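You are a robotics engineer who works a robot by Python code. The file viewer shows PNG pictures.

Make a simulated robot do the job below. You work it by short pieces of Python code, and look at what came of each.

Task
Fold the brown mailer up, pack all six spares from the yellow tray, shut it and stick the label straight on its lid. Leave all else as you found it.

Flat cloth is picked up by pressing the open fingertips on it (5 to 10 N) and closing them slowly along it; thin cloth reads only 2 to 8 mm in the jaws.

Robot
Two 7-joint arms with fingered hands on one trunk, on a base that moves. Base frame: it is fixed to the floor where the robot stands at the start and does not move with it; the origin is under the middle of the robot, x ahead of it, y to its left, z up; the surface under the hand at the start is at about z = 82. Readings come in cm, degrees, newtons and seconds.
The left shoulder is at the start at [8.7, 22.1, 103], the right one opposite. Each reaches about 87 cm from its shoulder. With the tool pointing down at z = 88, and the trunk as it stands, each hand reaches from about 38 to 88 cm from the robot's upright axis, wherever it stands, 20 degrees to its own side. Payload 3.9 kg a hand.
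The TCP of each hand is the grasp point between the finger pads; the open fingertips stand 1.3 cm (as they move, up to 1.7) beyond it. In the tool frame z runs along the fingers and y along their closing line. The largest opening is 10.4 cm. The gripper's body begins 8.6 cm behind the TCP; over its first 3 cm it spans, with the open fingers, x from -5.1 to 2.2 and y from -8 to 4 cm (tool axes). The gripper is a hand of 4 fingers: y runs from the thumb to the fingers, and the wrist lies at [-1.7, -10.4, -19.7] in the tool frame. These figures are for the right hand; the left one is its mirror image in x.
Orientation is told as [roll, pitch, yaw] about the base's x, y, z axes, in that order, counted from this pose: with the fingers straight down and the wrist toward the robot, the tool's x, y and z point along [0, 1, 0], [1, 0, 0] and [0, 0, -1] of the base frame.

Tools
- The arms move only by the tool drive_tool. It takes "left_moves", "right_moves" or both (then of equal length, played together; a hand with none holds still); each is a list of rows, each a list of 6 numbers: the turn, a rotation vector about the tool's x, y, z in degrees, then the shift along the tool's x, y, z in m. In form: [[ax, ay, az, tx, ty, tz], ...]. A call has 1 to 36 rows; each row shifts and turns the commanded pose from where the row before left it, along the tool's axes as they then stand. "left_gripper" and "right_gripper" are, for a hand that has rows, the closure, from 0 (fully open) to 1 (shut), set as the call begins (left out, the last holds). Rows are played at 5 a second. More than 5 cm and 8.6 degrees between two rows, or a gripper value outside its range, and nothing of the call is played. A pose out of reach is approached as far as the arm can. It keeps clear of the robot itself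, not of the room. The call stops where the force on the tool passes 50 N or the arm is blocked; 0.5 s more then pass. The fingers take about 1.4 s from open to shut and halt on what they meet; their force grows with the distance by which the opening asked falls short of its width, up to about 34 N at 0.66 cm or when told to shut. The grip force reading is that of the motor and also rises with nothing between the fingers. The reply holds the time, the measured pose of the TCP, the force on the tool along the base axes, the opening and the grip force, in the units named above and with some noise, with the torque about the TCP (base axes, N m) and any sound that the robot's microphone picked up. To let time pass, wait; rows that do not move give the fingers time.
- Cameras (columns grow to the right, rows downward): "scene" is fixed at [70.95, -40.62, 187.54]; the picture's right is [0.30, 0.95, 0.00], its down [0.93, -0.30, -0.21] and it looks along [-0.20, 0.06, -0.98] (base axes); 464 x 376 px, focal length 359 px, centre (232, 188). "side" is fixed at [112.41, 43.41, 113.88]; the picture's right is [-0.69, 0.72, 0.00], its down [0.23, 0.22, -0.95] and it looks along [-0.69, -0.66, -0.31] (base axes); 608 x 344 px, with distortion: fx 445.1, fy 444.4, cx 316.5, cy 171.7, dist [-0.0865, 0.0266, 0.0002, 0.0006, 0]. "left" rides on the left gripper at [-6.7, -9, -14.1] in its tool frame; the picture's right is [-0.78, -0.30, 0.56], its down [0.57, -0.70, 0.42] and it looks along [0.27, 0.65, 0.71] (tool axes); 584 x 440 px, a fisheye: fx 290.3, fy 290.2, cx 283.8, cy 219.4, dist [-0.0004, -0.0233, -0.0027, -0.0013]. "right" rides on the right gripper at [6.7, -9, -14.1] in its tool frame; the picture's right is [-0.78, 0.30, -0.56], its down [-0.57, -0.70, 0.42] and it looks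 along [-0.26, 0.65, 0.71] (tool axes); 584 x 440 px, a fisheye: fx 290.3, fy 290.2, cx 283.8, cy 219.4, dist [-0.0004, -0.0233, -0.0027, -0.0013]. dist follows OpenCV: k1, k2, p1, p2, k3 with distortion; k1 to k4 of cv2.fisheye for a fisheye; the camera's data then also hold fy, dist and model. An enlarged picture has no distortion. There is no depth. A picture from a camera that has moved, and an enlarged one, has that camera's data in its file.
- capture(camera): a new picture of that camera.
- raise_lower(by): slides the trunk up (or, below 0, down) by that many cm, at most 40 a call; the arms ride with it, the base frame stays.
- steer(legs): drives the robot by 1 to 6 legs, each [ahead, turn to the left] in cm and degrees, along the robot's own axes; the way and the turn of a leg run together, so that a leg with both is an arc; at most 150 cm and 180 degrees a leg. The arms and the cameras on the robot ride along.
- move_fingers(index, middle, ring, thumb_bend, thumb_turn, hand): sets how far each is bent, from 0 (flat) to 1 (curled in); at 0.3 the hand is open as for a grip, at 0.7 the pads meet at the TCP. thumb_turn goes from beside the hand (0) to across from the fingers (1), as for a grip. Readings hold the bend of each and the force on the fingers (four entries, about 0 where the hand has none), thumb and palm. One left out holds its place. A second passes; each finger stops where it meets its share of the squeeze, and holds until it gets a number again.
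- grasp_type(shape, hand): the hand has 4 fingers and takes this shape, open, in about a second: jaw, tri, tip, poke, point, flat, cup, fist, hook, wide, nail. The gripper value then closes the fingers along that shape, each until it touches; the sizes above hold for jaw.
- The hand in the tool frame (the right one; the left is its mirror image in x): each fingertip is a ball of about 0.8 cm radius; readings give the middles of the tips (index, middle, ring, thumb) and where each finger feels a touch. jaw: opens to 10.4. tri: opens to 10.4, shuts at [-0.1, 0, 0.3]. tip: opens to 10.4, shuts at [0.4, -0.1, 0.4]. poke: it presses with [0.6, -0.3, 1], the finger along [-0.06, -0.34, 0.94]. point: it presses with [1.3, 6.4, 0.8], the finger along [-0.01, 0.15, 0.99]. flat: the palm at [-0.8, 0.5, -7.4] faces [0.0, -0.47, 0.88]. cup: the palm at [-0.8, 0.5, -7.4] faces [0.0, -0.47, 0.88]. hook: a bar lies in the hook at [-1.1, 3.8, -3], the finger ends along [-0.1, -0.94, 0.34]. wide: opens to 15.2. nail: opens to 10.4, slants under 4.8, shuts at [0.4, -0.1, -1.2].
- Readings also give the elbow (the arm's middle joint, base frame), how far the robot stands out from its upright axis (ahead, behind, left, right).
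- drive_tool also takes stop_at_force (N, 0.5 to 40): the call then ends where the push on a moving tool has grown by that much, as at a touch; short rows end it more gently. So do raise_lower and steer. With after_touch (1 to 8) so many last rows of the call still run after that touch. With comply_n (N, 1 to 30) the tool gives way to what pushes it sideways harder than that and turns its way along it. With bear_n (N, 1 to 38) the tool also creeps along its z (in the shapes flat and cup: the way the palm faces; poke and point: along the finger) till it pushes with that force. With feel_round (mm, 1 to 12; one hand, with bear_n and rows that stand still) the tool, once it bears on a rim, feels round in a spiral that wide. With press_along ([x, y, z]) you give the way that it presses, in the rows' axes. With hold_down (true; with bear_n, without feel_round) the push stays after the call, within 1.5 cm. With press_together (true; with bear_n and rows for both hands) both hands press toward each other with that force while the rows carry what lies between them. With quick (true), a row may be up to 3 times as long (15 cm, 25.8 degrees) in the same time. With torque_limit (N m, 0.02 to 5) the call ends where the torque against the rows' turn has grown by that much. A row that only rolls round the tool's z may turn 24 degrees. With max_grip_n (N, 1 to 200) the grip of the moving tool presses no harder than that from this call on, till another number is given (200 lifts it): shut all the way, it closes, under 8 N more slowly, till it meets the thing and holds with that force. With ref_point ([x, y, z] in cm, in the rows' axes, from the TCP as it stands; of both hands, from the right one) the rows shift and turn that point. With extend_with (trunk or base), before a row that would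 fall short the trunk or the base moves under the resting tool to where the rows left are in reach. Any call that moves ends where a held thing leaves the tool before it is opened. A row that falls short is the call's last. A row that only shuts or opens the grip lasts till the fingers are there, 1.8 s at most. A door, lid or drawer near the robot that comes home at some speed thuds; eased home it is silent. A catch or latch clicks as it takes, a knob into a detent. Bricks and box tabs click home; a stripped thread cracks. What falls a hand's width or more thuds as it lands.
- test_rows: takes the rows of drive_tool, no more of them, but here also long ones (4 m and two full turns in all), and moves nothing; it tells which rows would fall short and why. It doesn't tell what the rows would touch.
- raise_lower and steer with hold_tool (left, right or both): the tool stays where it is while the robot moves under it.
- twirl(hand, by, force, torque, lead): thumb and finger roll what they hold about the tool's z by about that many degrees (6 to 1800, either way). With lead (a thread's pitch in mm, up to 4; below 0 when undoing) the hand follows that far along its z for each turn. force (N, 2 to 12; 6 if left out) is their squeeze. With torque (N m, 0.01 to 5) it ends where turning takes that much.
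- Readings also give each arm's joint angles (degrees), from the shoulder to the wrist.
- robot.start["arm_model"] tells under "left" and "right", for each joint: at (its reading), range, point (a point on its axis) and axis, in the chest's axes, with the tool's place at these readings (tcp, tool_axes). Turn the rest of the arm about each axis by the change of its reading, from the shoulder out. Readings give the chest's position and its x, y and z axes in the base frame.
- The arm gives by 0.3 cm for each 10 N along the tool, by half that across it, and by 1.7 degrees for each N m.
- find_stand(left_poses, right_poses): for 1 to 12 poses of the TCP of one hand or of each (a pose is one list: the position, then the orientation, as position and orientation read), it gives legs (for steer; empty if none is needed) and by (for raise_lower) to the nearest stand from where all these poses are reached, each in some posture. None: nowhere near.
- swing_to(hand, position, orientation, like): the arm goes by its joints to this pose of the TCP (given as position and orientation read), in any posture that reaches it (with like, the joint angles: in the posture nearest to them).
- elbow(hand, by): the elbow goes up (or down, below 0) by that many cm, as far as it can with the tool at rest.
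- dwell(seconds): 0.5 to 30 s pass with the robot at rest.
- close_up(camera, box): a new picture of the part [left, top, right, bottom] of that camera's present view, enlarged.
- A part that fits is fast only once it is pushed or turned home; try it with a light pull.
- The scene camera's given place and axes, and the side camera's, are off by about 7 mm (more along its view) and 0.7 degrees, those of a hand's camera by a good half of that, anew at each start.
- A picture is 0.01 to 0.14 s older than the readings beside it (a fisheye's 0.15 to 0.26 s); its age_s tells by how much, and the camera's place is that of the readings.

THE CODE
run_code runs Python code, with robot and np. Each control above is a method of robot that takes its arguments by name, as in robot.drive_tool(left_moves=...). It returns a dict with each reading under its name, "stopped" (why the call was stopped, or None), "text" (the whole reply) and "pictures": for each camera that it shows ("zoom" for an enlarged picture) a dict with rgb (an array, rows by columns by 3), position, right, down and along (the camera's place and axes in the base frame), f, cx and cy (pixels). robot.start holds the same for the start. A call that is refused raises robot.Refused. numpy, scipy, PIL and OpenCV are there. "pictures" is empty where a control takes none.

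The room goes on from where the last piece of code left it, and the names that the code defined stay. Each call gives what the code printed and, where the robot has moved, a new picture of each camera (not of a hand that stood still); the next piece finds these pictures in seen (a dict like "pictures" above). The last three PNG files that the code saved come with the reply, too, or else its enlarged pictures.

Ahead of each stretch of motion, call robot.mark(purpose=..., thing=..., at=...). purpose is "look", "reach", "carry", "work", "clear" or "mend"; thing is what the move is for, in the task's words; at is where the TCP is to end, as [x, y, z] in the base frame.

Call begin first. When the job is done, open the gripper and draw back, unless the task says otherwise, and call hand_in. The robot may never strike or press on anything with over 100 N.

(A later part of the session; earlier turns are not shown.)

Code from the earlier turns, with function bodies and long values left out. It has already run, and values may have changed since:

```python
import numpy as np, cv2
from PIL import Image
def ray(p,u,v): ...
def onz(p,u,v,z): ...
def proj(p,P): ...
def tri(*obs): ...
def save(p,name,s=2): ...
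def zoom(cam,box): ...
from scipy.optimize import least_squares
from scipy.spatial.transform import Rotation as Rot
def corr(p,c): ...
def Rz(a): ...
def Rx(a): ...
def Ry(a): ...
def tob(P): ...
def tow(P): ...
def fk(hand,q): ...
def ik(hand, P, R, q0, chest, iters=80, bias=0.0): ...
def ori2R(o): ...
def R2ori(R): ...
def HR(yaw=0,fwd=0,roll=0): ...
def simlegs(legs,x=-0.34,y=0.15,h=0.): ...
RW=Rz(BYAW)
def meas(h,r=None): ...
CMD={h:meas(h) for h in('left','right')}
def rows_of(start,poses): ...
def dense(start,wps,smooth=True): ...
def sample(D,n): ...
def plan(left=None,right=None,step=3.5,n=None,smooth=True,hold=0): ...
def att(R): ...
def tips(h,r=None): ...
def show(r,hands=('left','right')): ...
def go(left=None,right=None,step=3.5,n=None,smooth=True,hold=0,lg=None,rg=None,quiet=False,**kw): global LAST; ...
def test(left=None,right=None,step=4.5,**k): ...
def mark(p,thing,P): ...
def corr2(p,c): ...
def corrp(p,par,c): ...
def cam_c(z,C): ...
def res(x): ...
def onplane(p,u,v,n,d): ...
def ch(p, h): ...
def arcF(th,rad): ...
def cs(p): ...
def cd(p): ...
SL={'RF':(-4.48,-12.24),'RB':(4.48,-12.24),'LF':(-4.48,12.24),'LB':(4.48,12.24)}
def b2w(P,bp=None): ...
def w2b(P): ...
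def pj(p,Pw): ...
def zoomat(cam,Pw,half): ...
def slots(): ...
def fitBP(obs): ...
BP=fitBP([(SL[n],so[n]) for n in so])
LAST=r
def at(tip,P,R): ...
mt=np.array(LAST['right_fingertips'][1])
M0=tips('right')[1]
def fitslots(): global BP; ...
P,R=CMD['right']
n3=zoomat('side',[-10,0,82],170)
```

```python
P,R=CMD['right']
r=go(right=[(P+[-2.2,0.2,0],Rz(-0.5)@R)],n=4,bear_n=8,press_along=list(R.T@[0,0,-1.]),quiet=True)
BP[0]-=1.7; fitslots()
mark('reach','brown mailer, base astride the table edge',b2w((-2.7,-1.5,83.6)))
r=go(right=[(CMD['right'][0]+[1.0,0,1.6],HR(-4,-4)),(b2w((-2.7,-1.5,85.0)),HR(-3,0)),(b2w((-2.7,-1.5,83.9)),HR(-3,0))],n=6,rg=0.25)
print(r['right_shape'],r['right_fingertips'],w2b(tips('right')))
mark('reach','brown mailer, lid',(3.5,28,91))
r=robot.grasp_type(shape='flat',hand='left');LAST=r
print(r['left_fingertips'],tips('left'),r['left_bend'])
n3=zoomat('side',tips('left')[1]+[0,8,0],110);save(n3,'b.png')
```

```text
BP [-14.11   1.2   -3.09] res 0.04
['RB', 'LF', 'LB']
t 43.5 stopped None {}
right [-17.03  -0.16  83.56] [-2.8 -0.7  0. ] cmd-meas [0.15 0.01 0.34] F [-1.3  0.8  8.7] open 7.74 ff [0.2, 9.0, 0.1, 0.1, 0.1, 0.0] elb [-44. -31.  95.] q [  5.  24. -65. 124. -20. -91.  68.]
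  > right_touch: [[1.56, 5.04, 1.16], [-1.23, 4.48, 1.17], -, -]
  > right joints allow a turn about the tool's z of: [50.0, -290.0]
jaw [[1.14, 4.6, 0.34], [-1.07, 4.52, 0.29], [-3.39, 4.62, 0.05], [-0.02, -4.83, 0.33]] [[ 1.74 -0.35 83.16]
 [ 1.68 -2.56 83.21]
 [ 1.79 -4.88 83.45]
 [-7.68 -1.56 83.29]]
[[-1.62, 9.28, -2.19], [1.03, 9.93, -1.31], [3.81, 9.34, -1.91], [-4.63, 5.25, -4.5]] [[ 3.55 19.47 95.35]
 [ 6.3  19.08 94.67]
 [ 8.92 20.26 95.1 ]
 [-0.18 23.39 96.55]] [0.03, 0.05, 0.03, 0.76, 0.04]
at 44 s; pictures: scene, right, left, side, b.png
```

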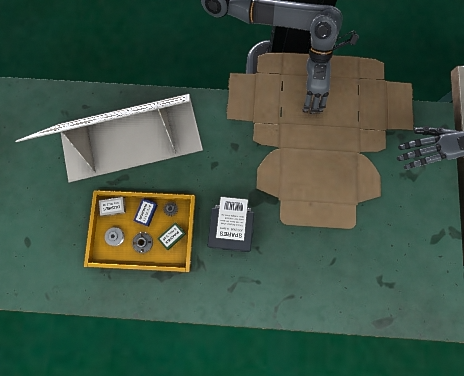

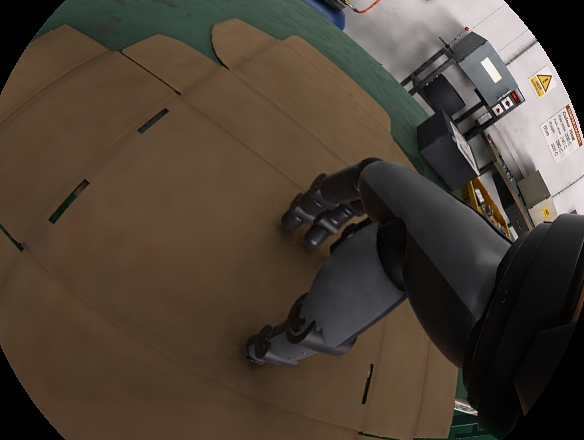

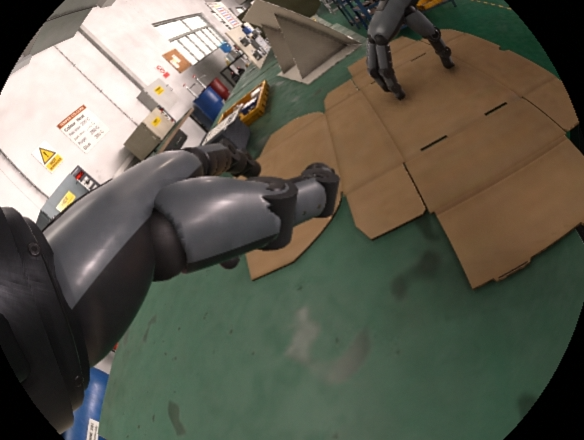

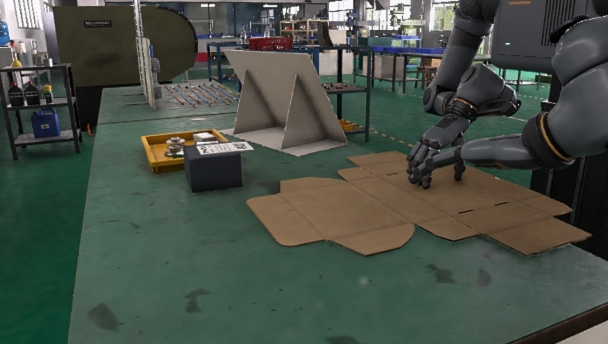

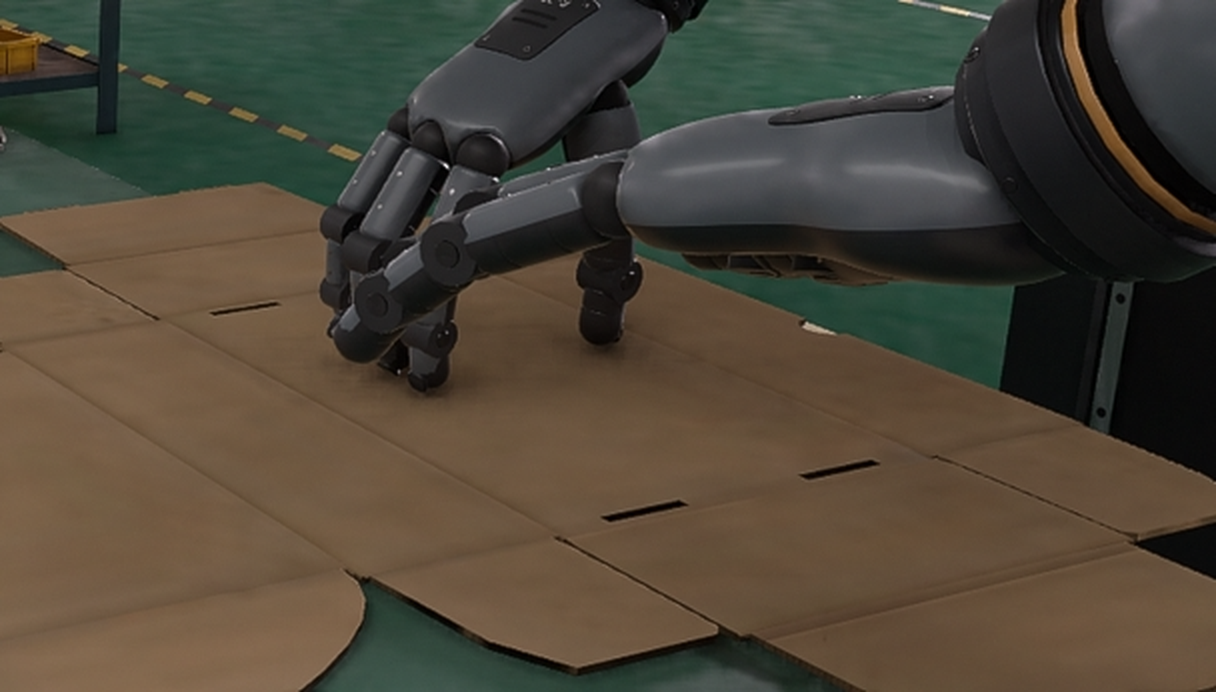

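```python
def resync(h,r=None):
    r=r or LAST;P,R=meas(h,r);F=RW.T@np.array(r.get(h+'_mean force',r[h+'_ft_force']));T=RW.T@np.array(r[h+'_torque'])
    Ft=R.T@F; CMD[h]=(P-R@(Ft*[.015,.015,.03]),Rot.from_rotvec(-np.radians(1.7)*T).as_matrix()@R)
def rot_about(pose,pt,axis,deg):
    Q=Rot.from_rotvec(np.array(axis,float)/np.linalg.norm(axis)*np.radians(deg)).as_matrix()
    return (pt+Q@(pose[0]-pt),Q@pose[1])
resync('right'); print(CMD['right'][0],att(CMD['right'][1]))
EDGE=b2w((-4.2,0,82.0)); EAX=Rz(-3.1)@np.array([0,-1.,0])
H0=(b2w((-2.75,-1.5,83.55)),HR(-2.9,1.0))
LT=np.array(LAST['left_fingertips']); CMD['left']=meas('left')
Lw=at(LT[1],b2w((24.2,21,84)),HR(-82,20)); Li=at(LT[1],b2w((23.5,5.5,83.6)),HR(-80,20))
print(Lw[0],Li[0],w2b(Li[0]+LT@Li[1].T))
test(left=[Lw,Li])
mark('work','brown mailer, tip the lid off the table',rot_about(H0,EDGE,EAX,18)[0])
r=go(right=[H0]+[rot_about(H0,EDGE,EAX,a) for a in(6,12,18)],n=9,hold=2)
n3=zoomat('side',[3,5,85],190);save(n3,'b.png')
```

```text
[-17.02  -0.26  83.33] [-2.89 -1.24  0.34]
[ 8.93 29.51 79.37] [ 7.1  13.99 78.97] [[20.71  5.79 84.2 ]
 [23.5   5.5  83.6 ]
 [26.04  6.87 83.96]
 [16.74  9.56 85.  ]]
every row is in reach
left fingertips at the last pose, as now bent (base frame): [[54.4, -1.3, 84.2], [56.9, -2.5, 83.6], [59.7, -2.1, 83.9], [52.0, 3.7, 85.1]]
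t 47.1 stopped None {}
right [-17.69  -0.03  83.86] [-3.1 18.1 -0.5] cmd-meas [ 0.21 -0.09  0.06] F [-2.8  1.3  3.2] open 7.77 ff [0.0, 0.5, 0.1, 0.0, 3.5, 0.1] elb [-45. -33.  95.] q [  3.  30. -75. 121. -44. -84.  81.]
  > left_mean force: [0.19, -0.19, 0.06]
  > right_mean force: [-2.16, 1.07, 2.71]
  > right_touch: [-, [-0.8, 4.72, 1.24], -, [0.36, -5.63, 1.06]]
  > right joints allow a turn about the tool's z of: [70.0, -300.0]
at 47 s; pictures: scene, right, left, side, b.png
```

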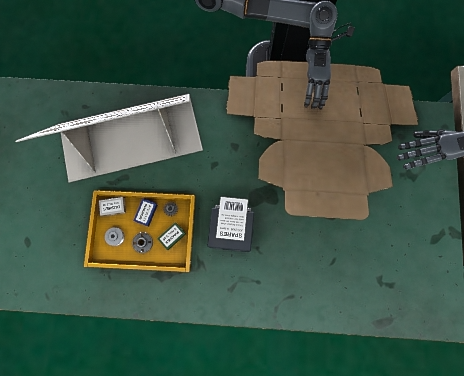

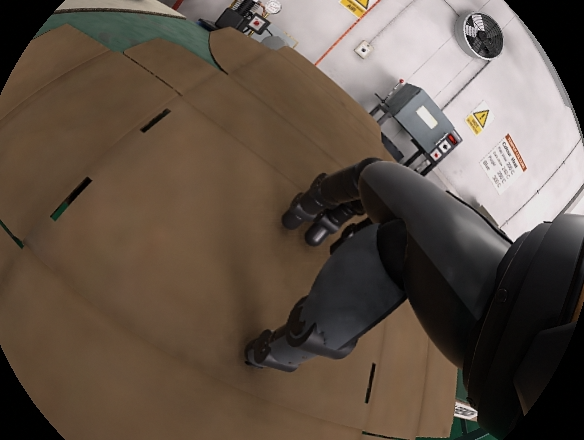

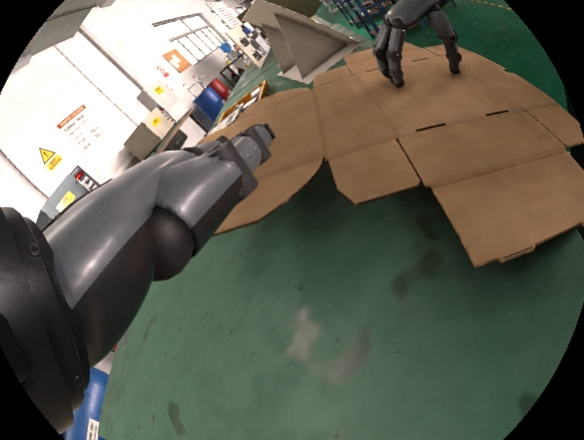

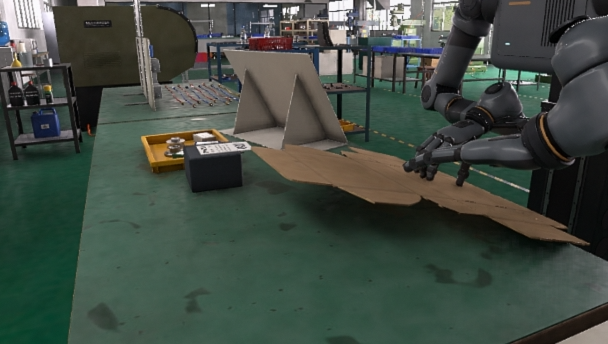

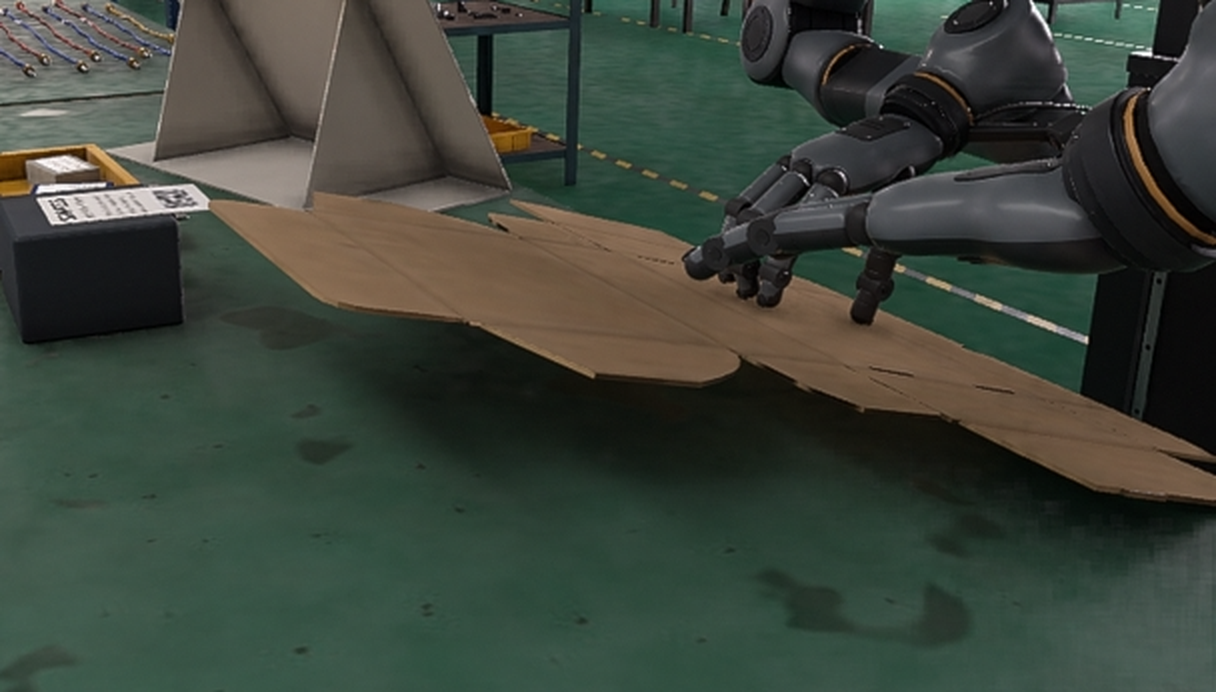

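```python
ANG=dict(tilt=18.,fw=0.,bw=0.,lid=0.,tuck=0.,dL=0.,dR=0.,eLF=0.,eRF=0.,eLB=0.,eRB=0.,oL=0.,rL=0.,iL=0.,oR=0.,rR=0.,iR=0.)
def hinge(pt,ax,deg):
    Q=Rot.from_rotvec(np.array(ax,float)*np.radians(deg)).as_matrix();T=np.eye(4);T[:3,:3]=Q;T[:3,3]=np.array(pt)-Q@np.array(pt);return T
POLY={'base':[(-8.48,-12.85),(8.48,-12.85),(8.48,12.85),(-8.48,12.85)],
'fw':[(-8.48,-12.57),(-16.33,-12.57),(-16.33,-1.1),(-15.3,0),(-16.33,1.1),(-16.33,12.57),(-8.48,12.57)],
'bw':[(8.48,-12.57),(16.42,-12.57),(16.42,12.57),(8.48,12.57)],
'lid':[(16.42,-11.84),(32.95,-11.84),(32.95,11.84),(16.42,11.84)],
'tuck':[(32.95,-11.3),(38.4,-11.1),(39.7,-10.5),(40.2,-9.2),(40.2,9.2),(39.7,10.5),(38.4,11.1),(32.95,11.3)]}
for s,S in((1,'L'),(-1,'R')):
    POLY['d'+S]=[(u,s*v) for u,v in[(16.65,11.84),(16.85,13),(17.45,14.15),(18.5,15.45),(20.6,17.1),(23.66,18.74),(29.73,18.74),(32.25,11.84)]]
    for t,T in((-1,'F'),(1,'B')): POLY['e'+S+T]=[(t*u,s*v) for u,v in[(8.72,12.57),(8.72,20.2),(9.1,20.57),(14.55,20.57),(15.8,18.03),(16.15,12.57)]]
    POLY['o'+S]=[(u,s*v) for u,v in[(-8.58,12.85),(-8.58,20.9),(8.58,20.9),(8.58,12.85)]]
    POLY['r'+S]=[(u,s*v) for u,v in[(-8.17,20.9),(-8.17,21.5),(8.17,21.5),(8.17,20.9)]]
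    POLY['i'+S]=[(u,s*v) for u,v in[(-8.17,21.5),(-7.85,29.27),(-6,29.27),(-5.9,29.57),(-3,29.57),(-2.9,29.27),(2.9,29.27),(3,29.57),(5.9,29.57),(6,29.27),(7.85,29.27),(8.17,21.5)]]
def frames(A=None,bp=None):
    A=A or ANG; bp=BP if bp is None else bp
    T=np.eye(4);T[:3,:3]=Rz(bp[2]);T[:3,3]=[bp[0],bp[1],82.15]
    F={'base':T@hinge((-4.2,0,-.15),(0,-1,0),A['tilt'])}
    F['fw']=F['base']@hinge((-8.48,0,0),(0,1,0),A['fw']);F['bw']=F['base']@hinge((8.48,0,0),(0,-1,0),A['bw'])
    F['lid']=F['bw']@hinge((16.42,0,0),(0,-1,0),A['lid']);F['tuck']=F['lid']@hinge((32.95,0,0),(0,-1,0),A['tuck'])
    for s,S in((1,'L'),(-1,'R')):
        F['d'+S]=F['lid']@hinge((0,s*11.84,0),(s,0,0),A['d'+S])
        F['e'+S+'F']=F['fw']@hinge((0,s*12.57,0),(s,0,0),A['e'+S+'F']);F['e'+S+'B']=F['bw']@hinge((0,s*12.57,0),(s,0,0),A['e'+S+'B'])
        F['o'+S]=F['base']@hinge((0,s*12.85,0),(s,0,0),A['o'+S]);F['r'+S]=F['o'+S]@hinge((0,s*20.9,0),(s,0,0),A['r'+S]);F['i'+S]=F['r'+S]@hinge((0,s*21.5,0),(s,0,0),A['i'+S])
    return F
def mp(panel,u,v,w=0.,F=None): return ((F or frames())[panel]@np.array([u,v,w,1.]))[:3]
def overlay(p,name,s=2,only=None):
    im=np.array(Image.fromarray(p['rgb']).resize((int(p['rgb'].shape[1]*s),int(p['rgb'].shape[0]*s)),Image.LANCZOS));F=frames()
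    for k,pl in POLY.items():
        if only and k not in only: continue
        Q=np.array([mp(k,u,v,0,F) for u,v in pl+pl[:1]]);Q=np.concatenate([np.linspace(a,b,6) for a,b in zip(Q[:-1],Q[1:])])
        px=pj(p,Q)*s
        if np.abs(px).max()<1e5: cv2.polylines(im,[(px*8).astype(np.int32)],False,(0,255,255),1,cv2.LINE_AA,3)
    Image.fromarray(im).save(name)
def fit(obs,keys,pose=False,s=2):
    "obs: (picture, px, py, panel, u, v)"
    global BP
    x0=np.r_[[ANG[k] for k in keys],BP if pose else []]
    def f(x):
        A=dict(ANG);A.update(zip(keys,x));bp=x[len(keys):] if pose else BP;F=frames(A,bp);r=[]
        for o in obs:
            p,a,b,pan,u,v=o[:6];X=mp(pan,u,v,o[6] if len(o)>6 else 0,F);r+=list((pj(p,X)-[a/s,b/s])*np.linalg.norm(tow(X)-p['position'])/p['f'])
        return np.r_[r,(x-x0)*0.002]
    so=least_squares(f,x0);ANG.update({k:round(float(a),1) for k,a in zip(keys,so.x)})
    if pose:BP=so.x[len(keys):]
    print({k:ANG[k] for k in keys},BP,'res',so.fun[:2*len(obs)].round(2))
fit([(n3,597,378,'dL',29.73,18.74),(n3,703,385,'dL',23.66,18.74),(n3,468,322,'lid',32.95,11.84),(n3,862,410,'eLB',14.55,20.57),(n3,1097,491,'iL',7.85,29.27),(n3,313,195,'dR',29.73,-18.74),(n3,513,202,'iR',7.85,-29.27)],['tilt','bw','lid'])
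overlay(n3,'b.png'); zz=zoomat('scene',[-2,0,86],115);overlay(zz,'a.png')
for a in(('eLB',14.55,20.57),('bw',16.4,12.5),('dL',23.66,18.74),('dL',29.7,18.74)):print(a,w2b(mp(*a)))
```

```text
{'tilt': 23.9, 'bw': -40.0, 'lid': 41.1} [-14.11   1.2   -3.09] res [-0.56 -0.26 -1.06  0.93 -0.29 -0.65 -1.19  1.37 -0.85 -1.88 -0.56 -0.33 -1.66 -1.93]
('eLB', 14.55, 20.57) [13.16 20.57 85.59]
('bw', 16.4, 12.5) [14.94 12.5  85.08]
('dL', 23.66, 18.74) [21.52 18.74 88.13]
('dL', 29.7, 18.74) [27.   18.74 90.68]
at 47 s; pictures: b.png, a.png
```

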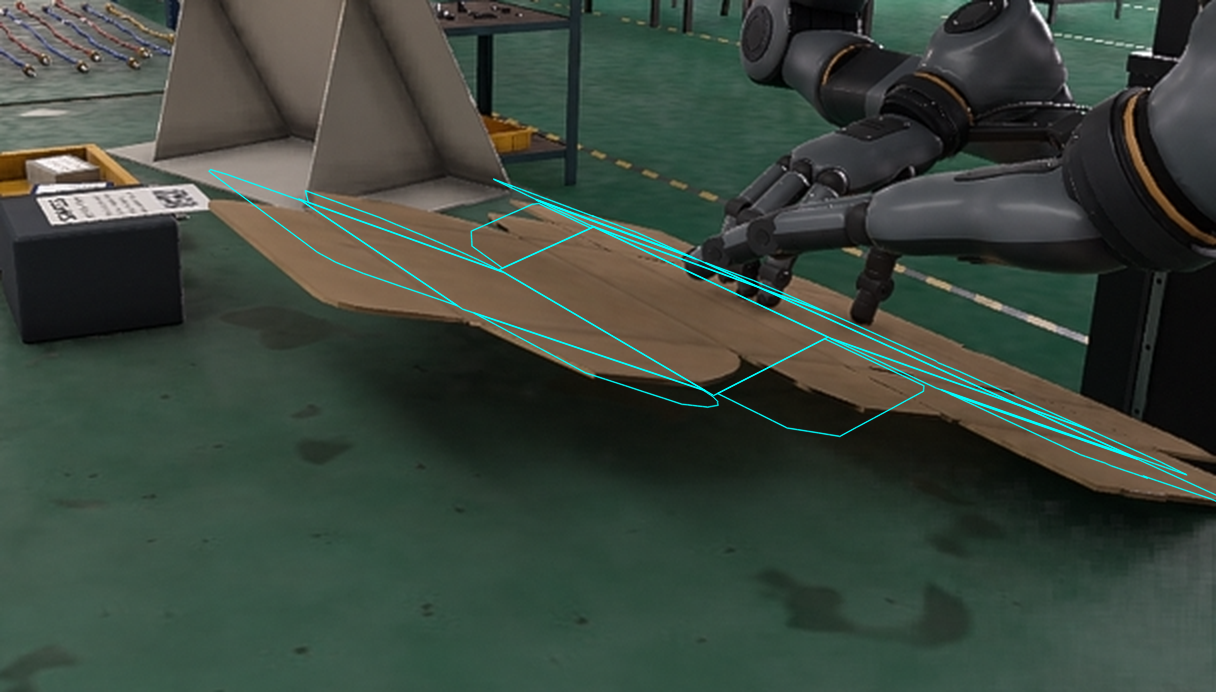

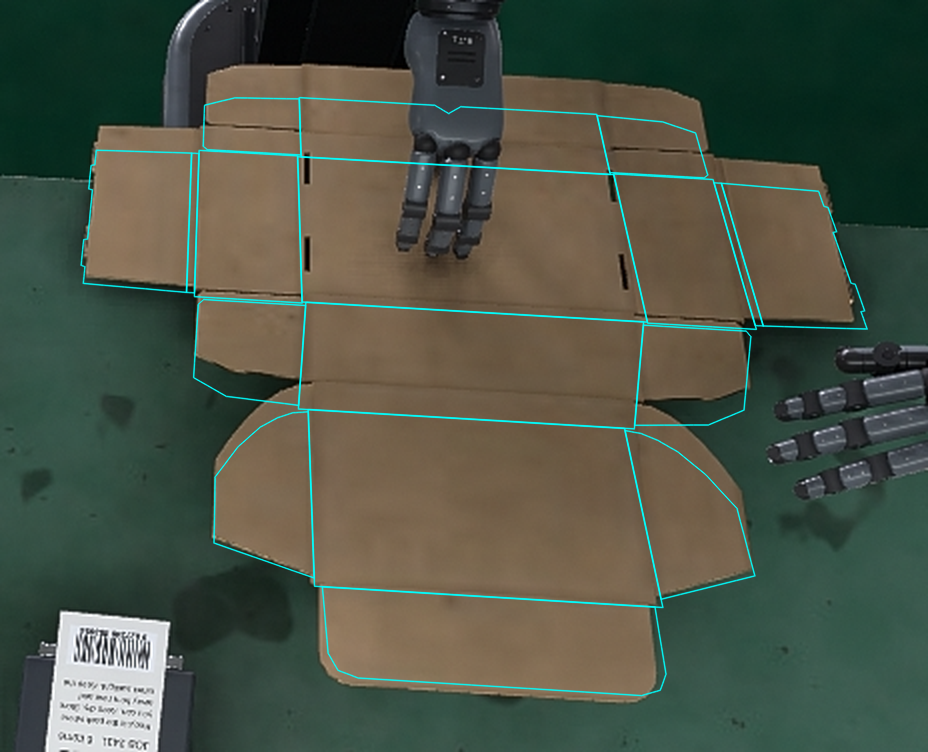

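```python
_fr=frames
def frames(A=None,bp=None):
    A=A or ANG; bp=BP if bp is None else bp
    F=_fr(dict(A,tilt=0),bp); Tt=hinge((-18.4,0,82.0),Rz(-3.1)@np.array([0,-1.,0]),A['tilt'])
    return {k:Tt@v for k,v in F.items()}
ANG.update(tilt=17,bw=-2,lid=-1)
fit([(n3,597,378,'dL',29.73,18.74),(n3,703,385,'dL',23.66,18.74),(n3,468,322,'lid',32.95,11.84),(n3,862,410,'eLB',14.55,20.57),(n3,1097,491,'iL',7.85,29.27),(n3,313,195,'dR',29.73,-18.74),(n3,513,202,'iR',7.85,-29.27),
(zz,307,168,'base',-4.48,-12.24),(zz,307,254,'base',4.48,-12.24),(zz,623,272,'base',4.48,12.24),(zz,752,576,'dL',29.73,18.74),(zz,213,540,'dR',29.73,-18.74),(zz,303,64,'fw',-16.33,-12.57),(zz,600,80,'fw',-16.33,12.57)],['tilt','bw','lid'],pose=True)
overlay(n3,'b.png');overlay(zz,'a.png')
for a in(('eLB',14.55,20.57),('bw',16.4,12.5),('dL',23.66,18.74),('dL',29.7,18.74)):print(a,w2b(mp(*a)))
print(np.linalg.inv(frames()['base'])@np.c_[tips('right'),np.ones(4)].T)
```

```text
{'tilt': 16.4, 'bw': -1.2, 'lid': -1.6} [-16.22   1.4   -3.24] res [-0.14  0.01 -0.24  0.06 -0.03  0.22  0.09  0.04 -0.   -0.08 -0.   -0.01 -0.29 -0.05  0.01  0.04  0.03  0.04  0.06  0.12  0.01 -0.48  0.06 -0.29
 -0.02 -0.04  0.13  0.08]
('eLB', 14.55, 20.57) [13.86 20.57 86.74]
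('bw', 16.4, 12.5) [15.65 12.5  87.22]
('dL', 23.66, 18.74) [22.7  18.74 88.93]
('dL', 29.7, 18.74) [28.58 18.74 90.35]
[[ 3.86  3.86  3.75 -5.88]
 [-0.41 -2.6  -4.88 -1.53]
 [ 1.17  1.24  1.55  1.08]
 [ 1.    1.    1.    1.  ]]
at 47 s; pictures: b.png, a.png
```

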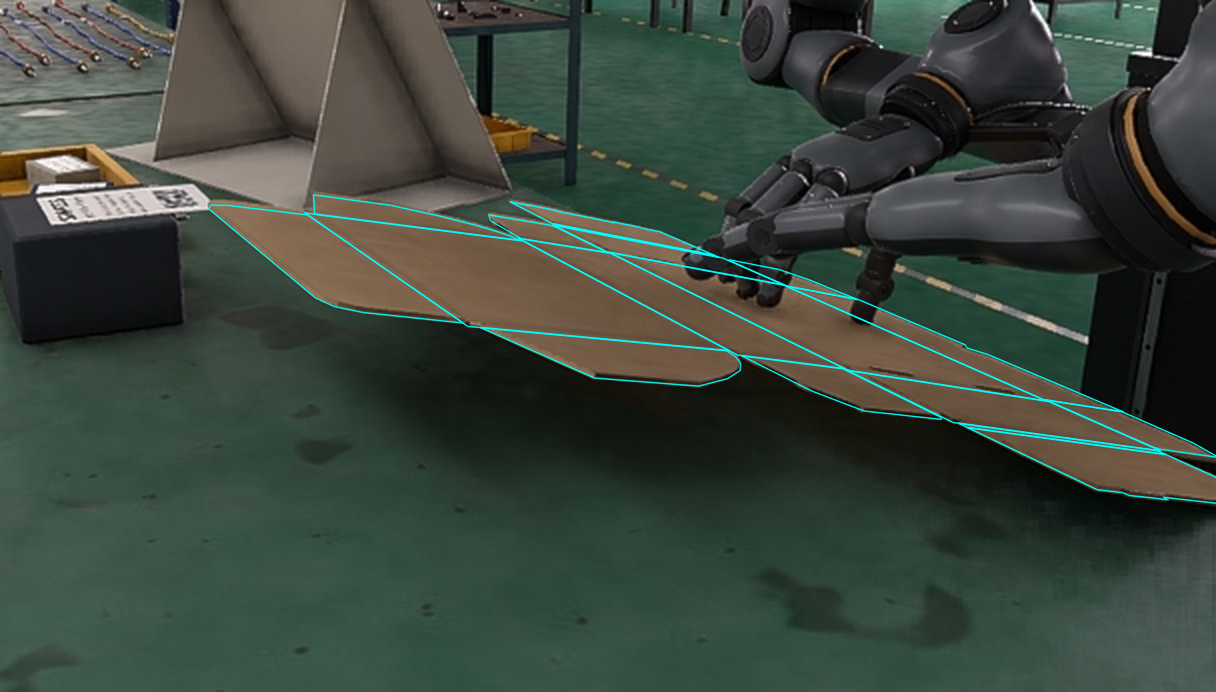

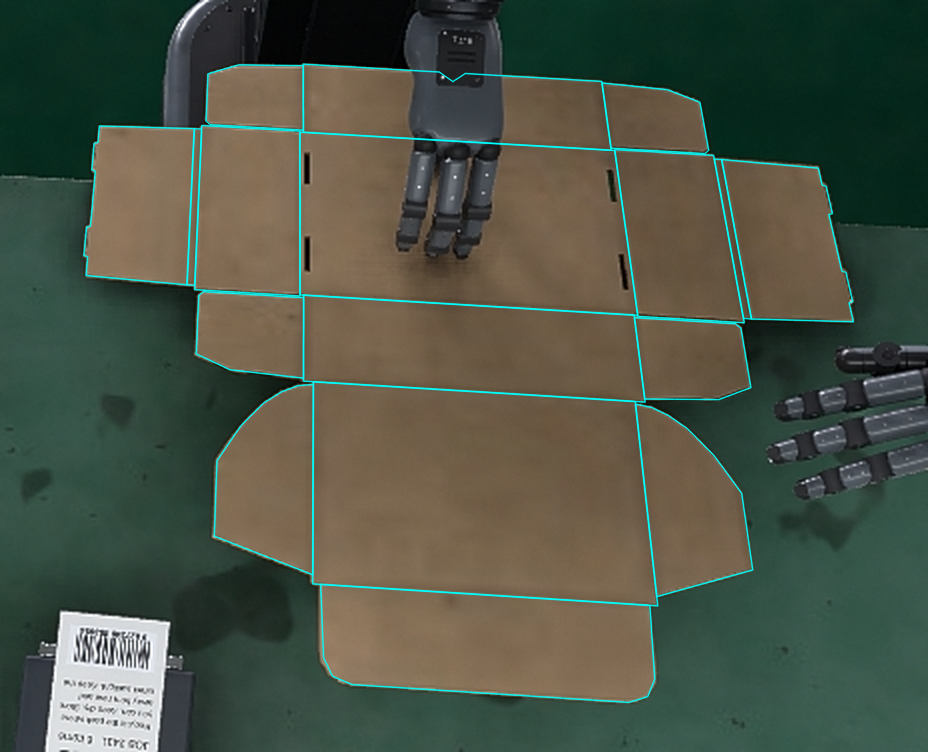

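```python
def Lp(P,yaw,fwd,roll=0,k=1): return at(LT[k],b2w(P),HR(yaw+BP[2],fwd,roll))
mark('reach','brown mailer, back wall and lid',Lp((23.3,5.5,83.7),-78,20)[0])
r=go(left=[Lp((22.5,21.8,91.5),-78,13),Lp((23,21.5,86),-78,12),Lp((23.3,15,84.1),-78,17),Lp((23.3,5.5,83.7),-78,20)],step=2.6)
print(w2b(tips('left')))
n3=zoomat('side',[0,10,86],130);save(n3,'b.png')
```

```text
t 49.9 stopped None {}
left [ 5.09 14.07 79.11] [-81.1  19.8   0.1] cmd-meas [-0.11  0.13 -0.04] F [ 0.1  0.  -1.4] open 0.0 ff [0.0, 0.1, 0.0, 0.1, 0.0, 0.7] elb [-25.  40. 112.] q [ 50.  51. -66.  71. 137. -48. -87.]
  > right_touch: [-, [-0.97, 4.69, 1.34], -, [0.5, -5.32, 1.2]]
  > left joints allow a turn about the tool's z of: [60.0, -70.0]
[[20.64  5.59 84.6 ]
 [23.6   4.95 84.47]
 [26.09  6.64 84.64]
 [17.34  9.4  85.4 ]]
at 50 s; pictures: scene, left, side, b.png
```

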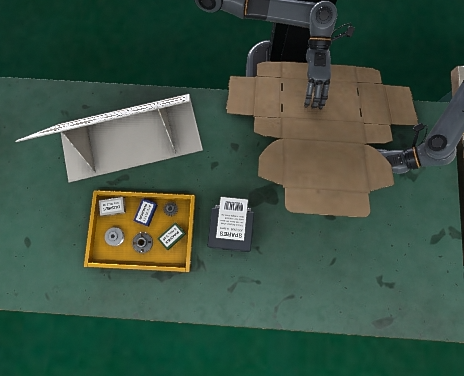

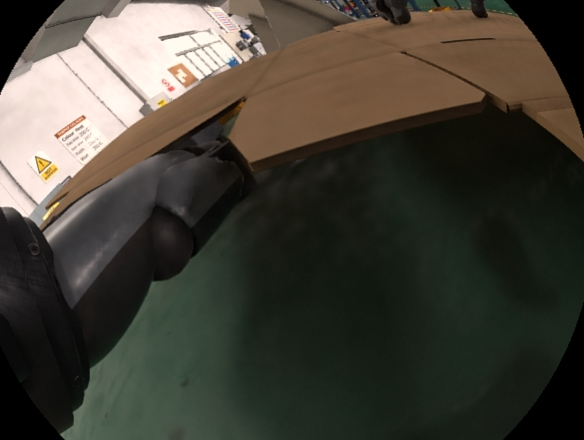

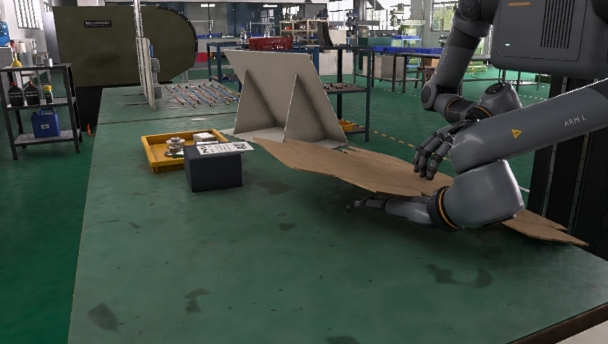

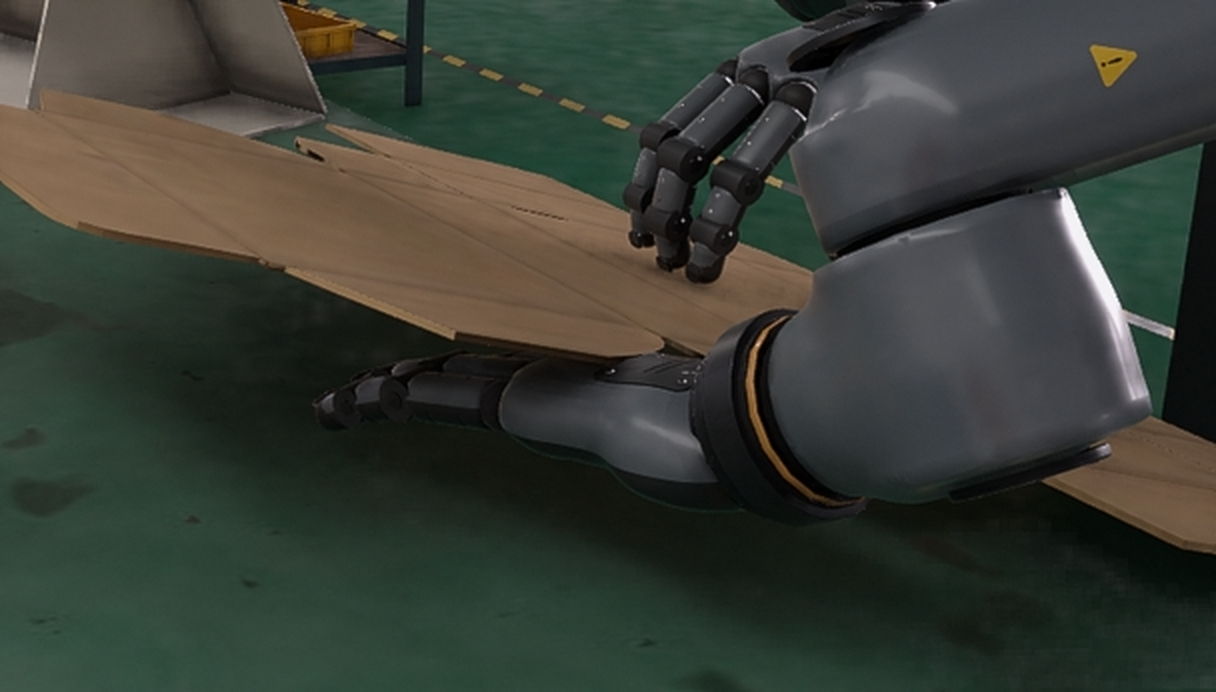

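```python
LT=np.array(LAST['left_fingertips']);print(LT)
def bwp(th,rho,v=9.5,off=1.0):
    t=np.radians(th);return (8.48+rho*np.cos(t)+off*np.sin(t),v,82.15+rho*np.sin(t)-off*np.cos(t))
H1=(H0[0]+[0,0,-0.25],HR(-2.9,-1.5))
mark('work','brown mailer, fold back wall up',Lp(bwp(32,9.5),-82,29,k=3)[0])
r=go(left=[Lp(bwp(32,9.5),-82,29,k=3)],right=[rot_about(H0,EDGE,EAX,a) for a in(12,6)]+[H1],n=9,hold=3,stop_at_force=25)
print(w2b(tips('left')),w2b(tips('right')))
n3=zoomat('side',[0,10,90],150);zz=zoomat('scene',[-6,0,86],115);ANG.update(tilt=0,bw=32,lid=0);overlay(n3,'b.png');overlay(zz,'a.png')
```

```text
[[-1.66  9.48 -2.43]
 [ 1.1  10.61 -1.88]
 [ 3.89  9.6  -2.41]
 [-4.08  5.59 -4.68]]
t 52.5 stopped None {}
left [ 5.32 12.99 79.38] [-85.3  28.7   0.3] cmd-meas [-0.12 -0.12  0.15] F [ 1.7  0.  -4.5] open 0.0 ff [0.0, 0.0, 0.1, 0.0, 3.9, 0.5] elb [-25.  38. 109.] q [ 45.  43. -55.  59. 139. -60. -97.]
right [-16.84  -0.04  83.63] [-3.2 -0.8 -0.5] cmd-meas [-0.09 -0.12 -0.33] F [-2.7 -0.6 11.9] open 7.88 ff [0.1, 11.9, 0.0, 0.0, 0.1, 0.0] elb [-44. -30.  95.] q [  5.  23. -65. 124. -20. -92.  68.]
  > left_mean force: [0.47, -0.39, -4.02]
  > left_touch: [-, -, -, [-4.02, 4.04, -6.41]]
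  > right_mean force: [-1.93, 0.26, 12.26]
  > right_touch: [-, [-0.98, 4.7, 1.31], -, -]
  > left joints allow a turn about the tool's z of: [30.0, -80.0]
  > right joints allow a turn about the tool's z of: [50.0, -290.0]
[[20.17  5.47 86.06]
 [23.08  4.61 86.13]
 [25.68  6.13 86.12]
 [17.19  9.59 86.17]] [[ 4.21 -0.39 83.15]
 [ 4.09 -2.57 83.18]
 [ 4.09 -4.86 83.55]
 [-5.23 -1.45 83.39]]
at 53 s; pictures: scene, right, left, side, b.png, a.png
```

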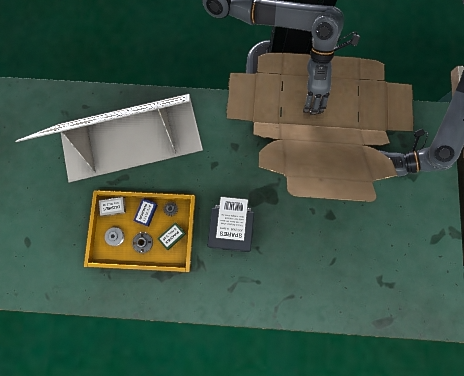

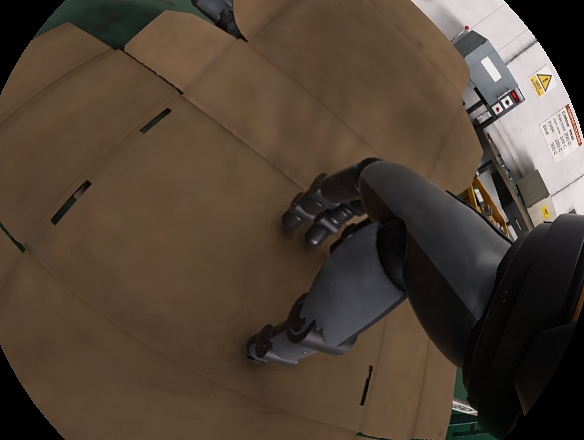

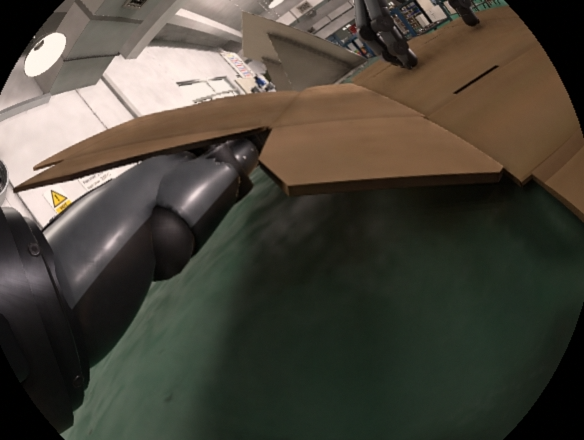

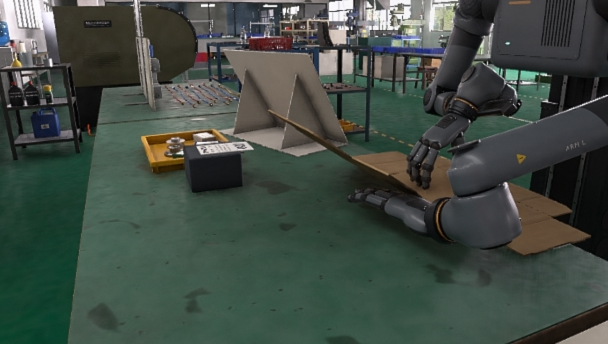

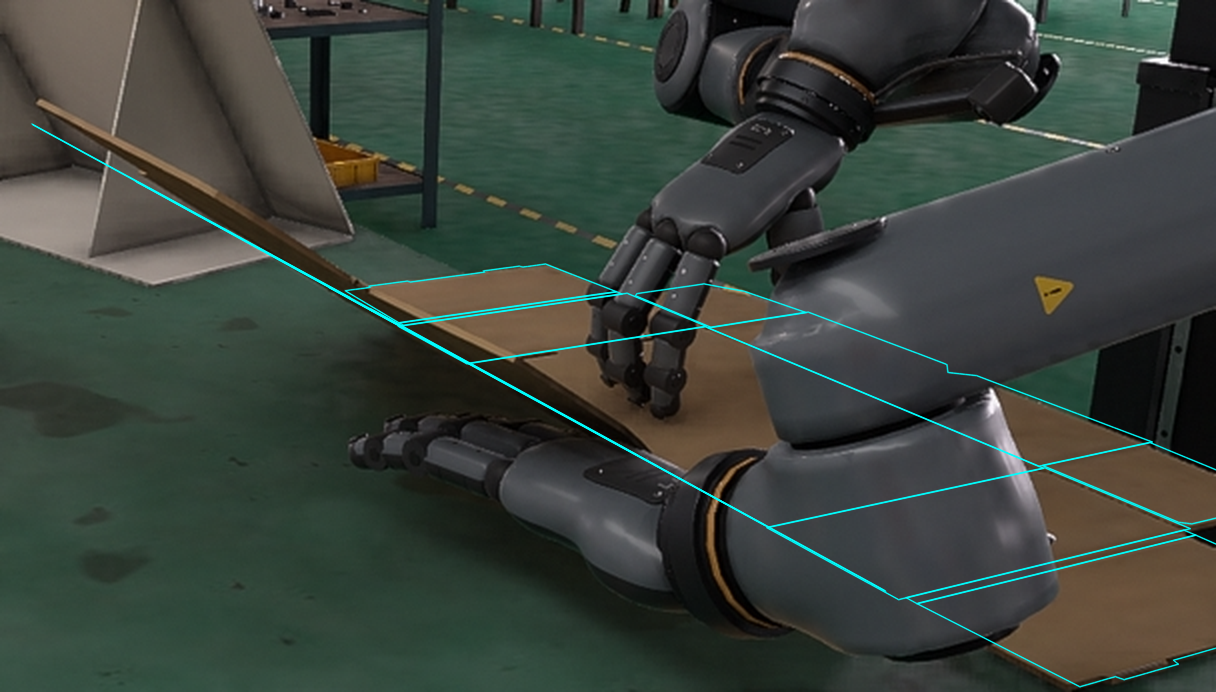

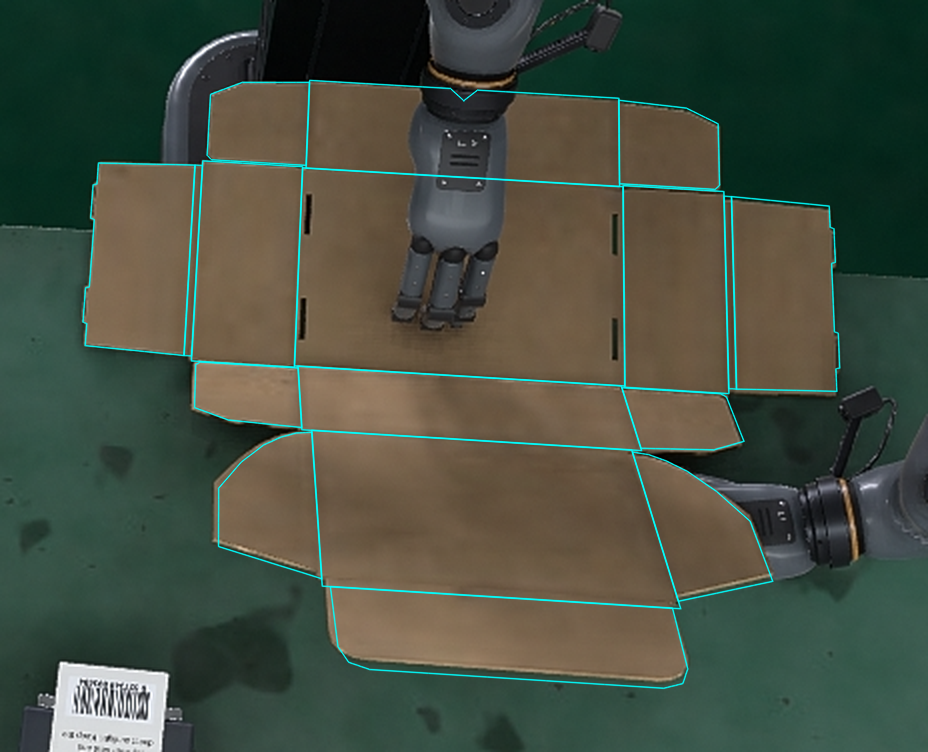

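```python
L=[Lp(bwp(45,9.5,8.5),-84,33,k=3),Lp(bwp(62,9.3,8),-87,36,k=3),Lp(bwp(80,9.0,8),-90,38,k=3),Lp(bwp(95,9.0,8),-92,38,k=3),Lp(bwp(106,9.0,8),-93,38,k=3)]
H2=(H1[0]+[0,0,-0.15],H1[1])
test(left=L)
mark('work','brown mailer, fold back wall up',L[-1][0])
r=go(left=L,right=[H2,H2,H2],n=12,hold=3,stop_at_force=15)
print(w2b(tips('left')),w2b(tips('right')))
n3=zoomat('side',[-8,5,96],170);zz=zoomat('scene',[-10,0,88],115);ANG.update(tilt=0,bw=108,lid=0);overlay(n3,'b.png');overlay(zz,'a.png')
```

```text
every row is in reach
left fingertips at the last pose, as now bent (base frame): [[40.7, 1.5, 91.7], [42.8, -0.7, 92.0], [45.7, -1.0, 91.8], [40.5, 6.5, 91.1]]
t 58.4 stopped None {}
left [-4.66  9.93 83.92] [-95.7  37.7  -0.6] cmd-meas [0.06 0.14 0.03] F [ 3.  -0.8  1.2] open 0.0 ff [0.1, 0.0, 0.0, 0.0, 2.4, 0.0] elb [-30.  43. 108.] q [ 34.  53. -49.  83. 142. -63. -96.]
right [-16.88  -0.1   83.57] [-3.3 -0.7 -0.4] cmd-meas [-0.05 -0.05 -0.42] F [-3.4 -0.9 12. ] open 7.9 ff [0.0, 12.2, 0.0, 0.0, 0.1, 0.0] elb [-44. -30.  94.] q [  5.  23. -65. 124. -20. -92.  68.]
  > left_mean force: [2.09, -1.15, 0.62]
  > left_touch: [-, -, -, [-4.9, 4.97, -4.2]]
  > right_mean force: [-3.73, 0.53, 13.39]
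  > right_touch: [-, [-0.99, 4.8, 1.27], -, -]
  > left joints allow a turn about the tool's z of: [110.0, -90.0]
  > right joints allow a turn about the tool's z of: [50.0, -290.0]
[[ 9.21  3.23 91.66]
 [11.92  1.88 91.89]
 [14.75  2.88 91.66]
 [ 6.93  7.9  91.02]] [[ 4.17 -0.47 83.1 ]
 [ 4.09 -2.74 83.09]
 [ 4.04 -4.93 83.49]
 [-5.27 -1.51 83.32]]
at 58 s; pictures: scene, left, side, b.png, a.png
```

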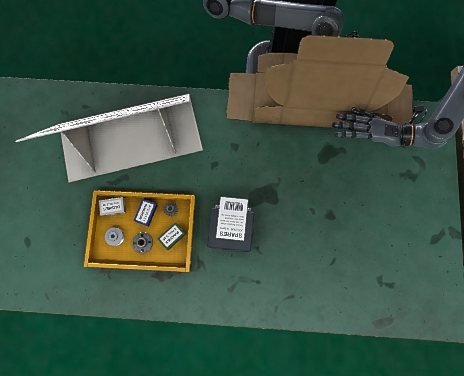

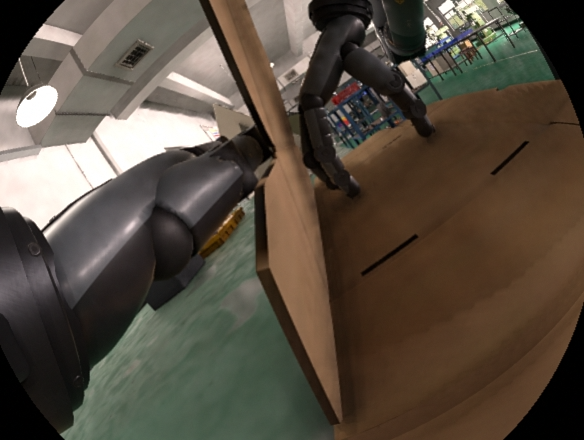

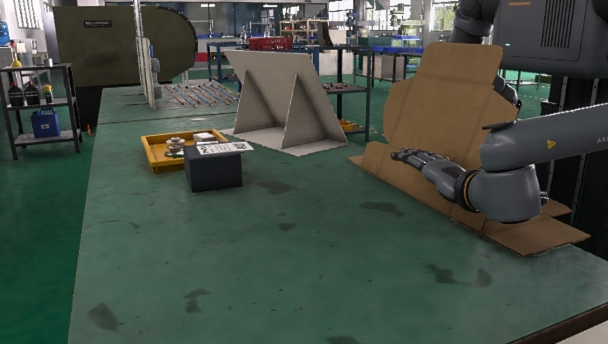

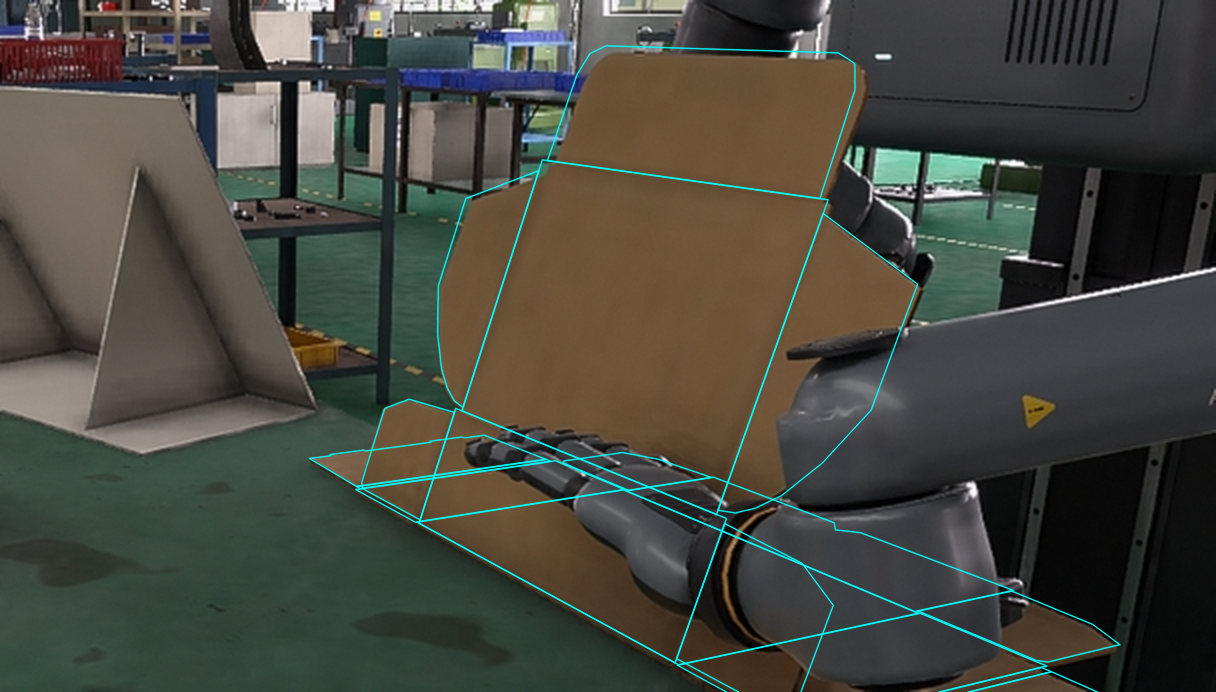

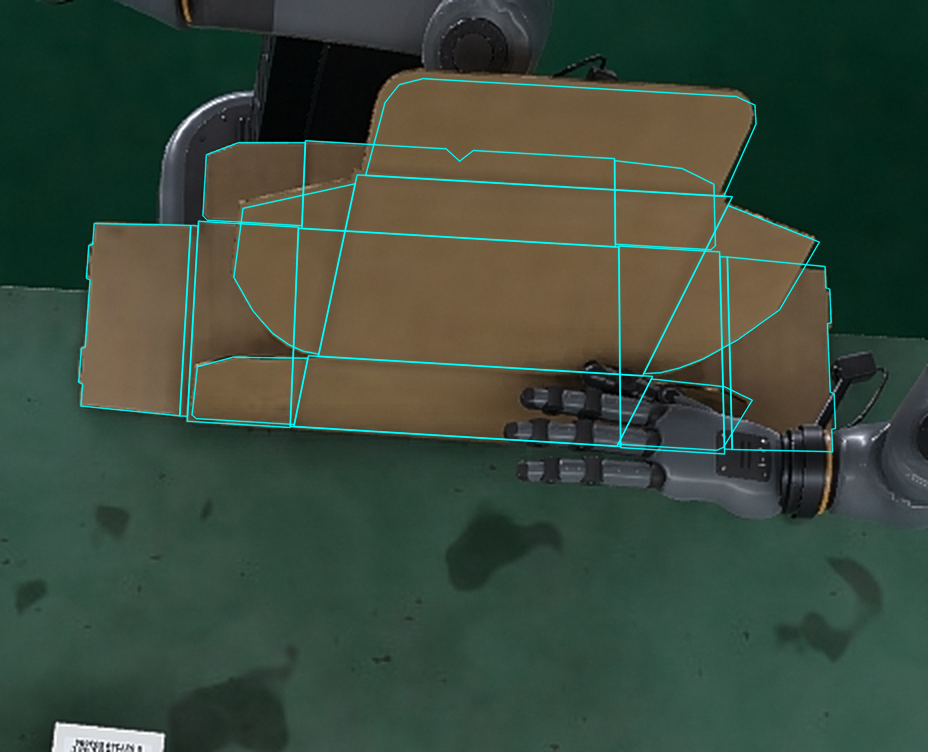

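```python
mark('clear','brown mailer, back wall',Lp(bwp(72,9.0,8),-90,38,k=3)[0])
r=go(left=[Lp(bwp(90,9.0,8),-92,38,k=3),Lp(bwp(72,9.0,8),-90,38,k=3)],n=5,hold=3)
n3=zoomat('side',[-8,5,96],170);zz=zoomat('scene',[-10,0,88],115);ANG.update(tilt=0,bw=90,lid=0);overlay(n3,'b.png');overlay(zz,'a.png')
```

```text
t 61.2 stopped None {}
left [ 0.66  9.97 83.22] [-93.   37.8  -0.1] cmd-meas [-0.08  0.02  0.05] F [-0.1 -0.8 -0.8] open 0.0 ff [0.0, 0.0, 0.1, 0.0, 0.8, 0.1] elb [-27.  40. 107.] q [ 39.  45. -48.  68. 140. -66. -98.]
  > left_mean force: [0.9, -0.04, -0.54]
  > left_touch: [-, -, -, [-4.47, 5.82, -5.12]]
  > right_mean force: [-3.24, 0.28, 12.68]
  > right_touch: [-, [-0.93, 4.72, 1.24], -, -]
  > left joints allow a turn about the tool's z of: [100.0, -90.0]
at 61 s; pictures: scene, left, side, b.png, a.png
```

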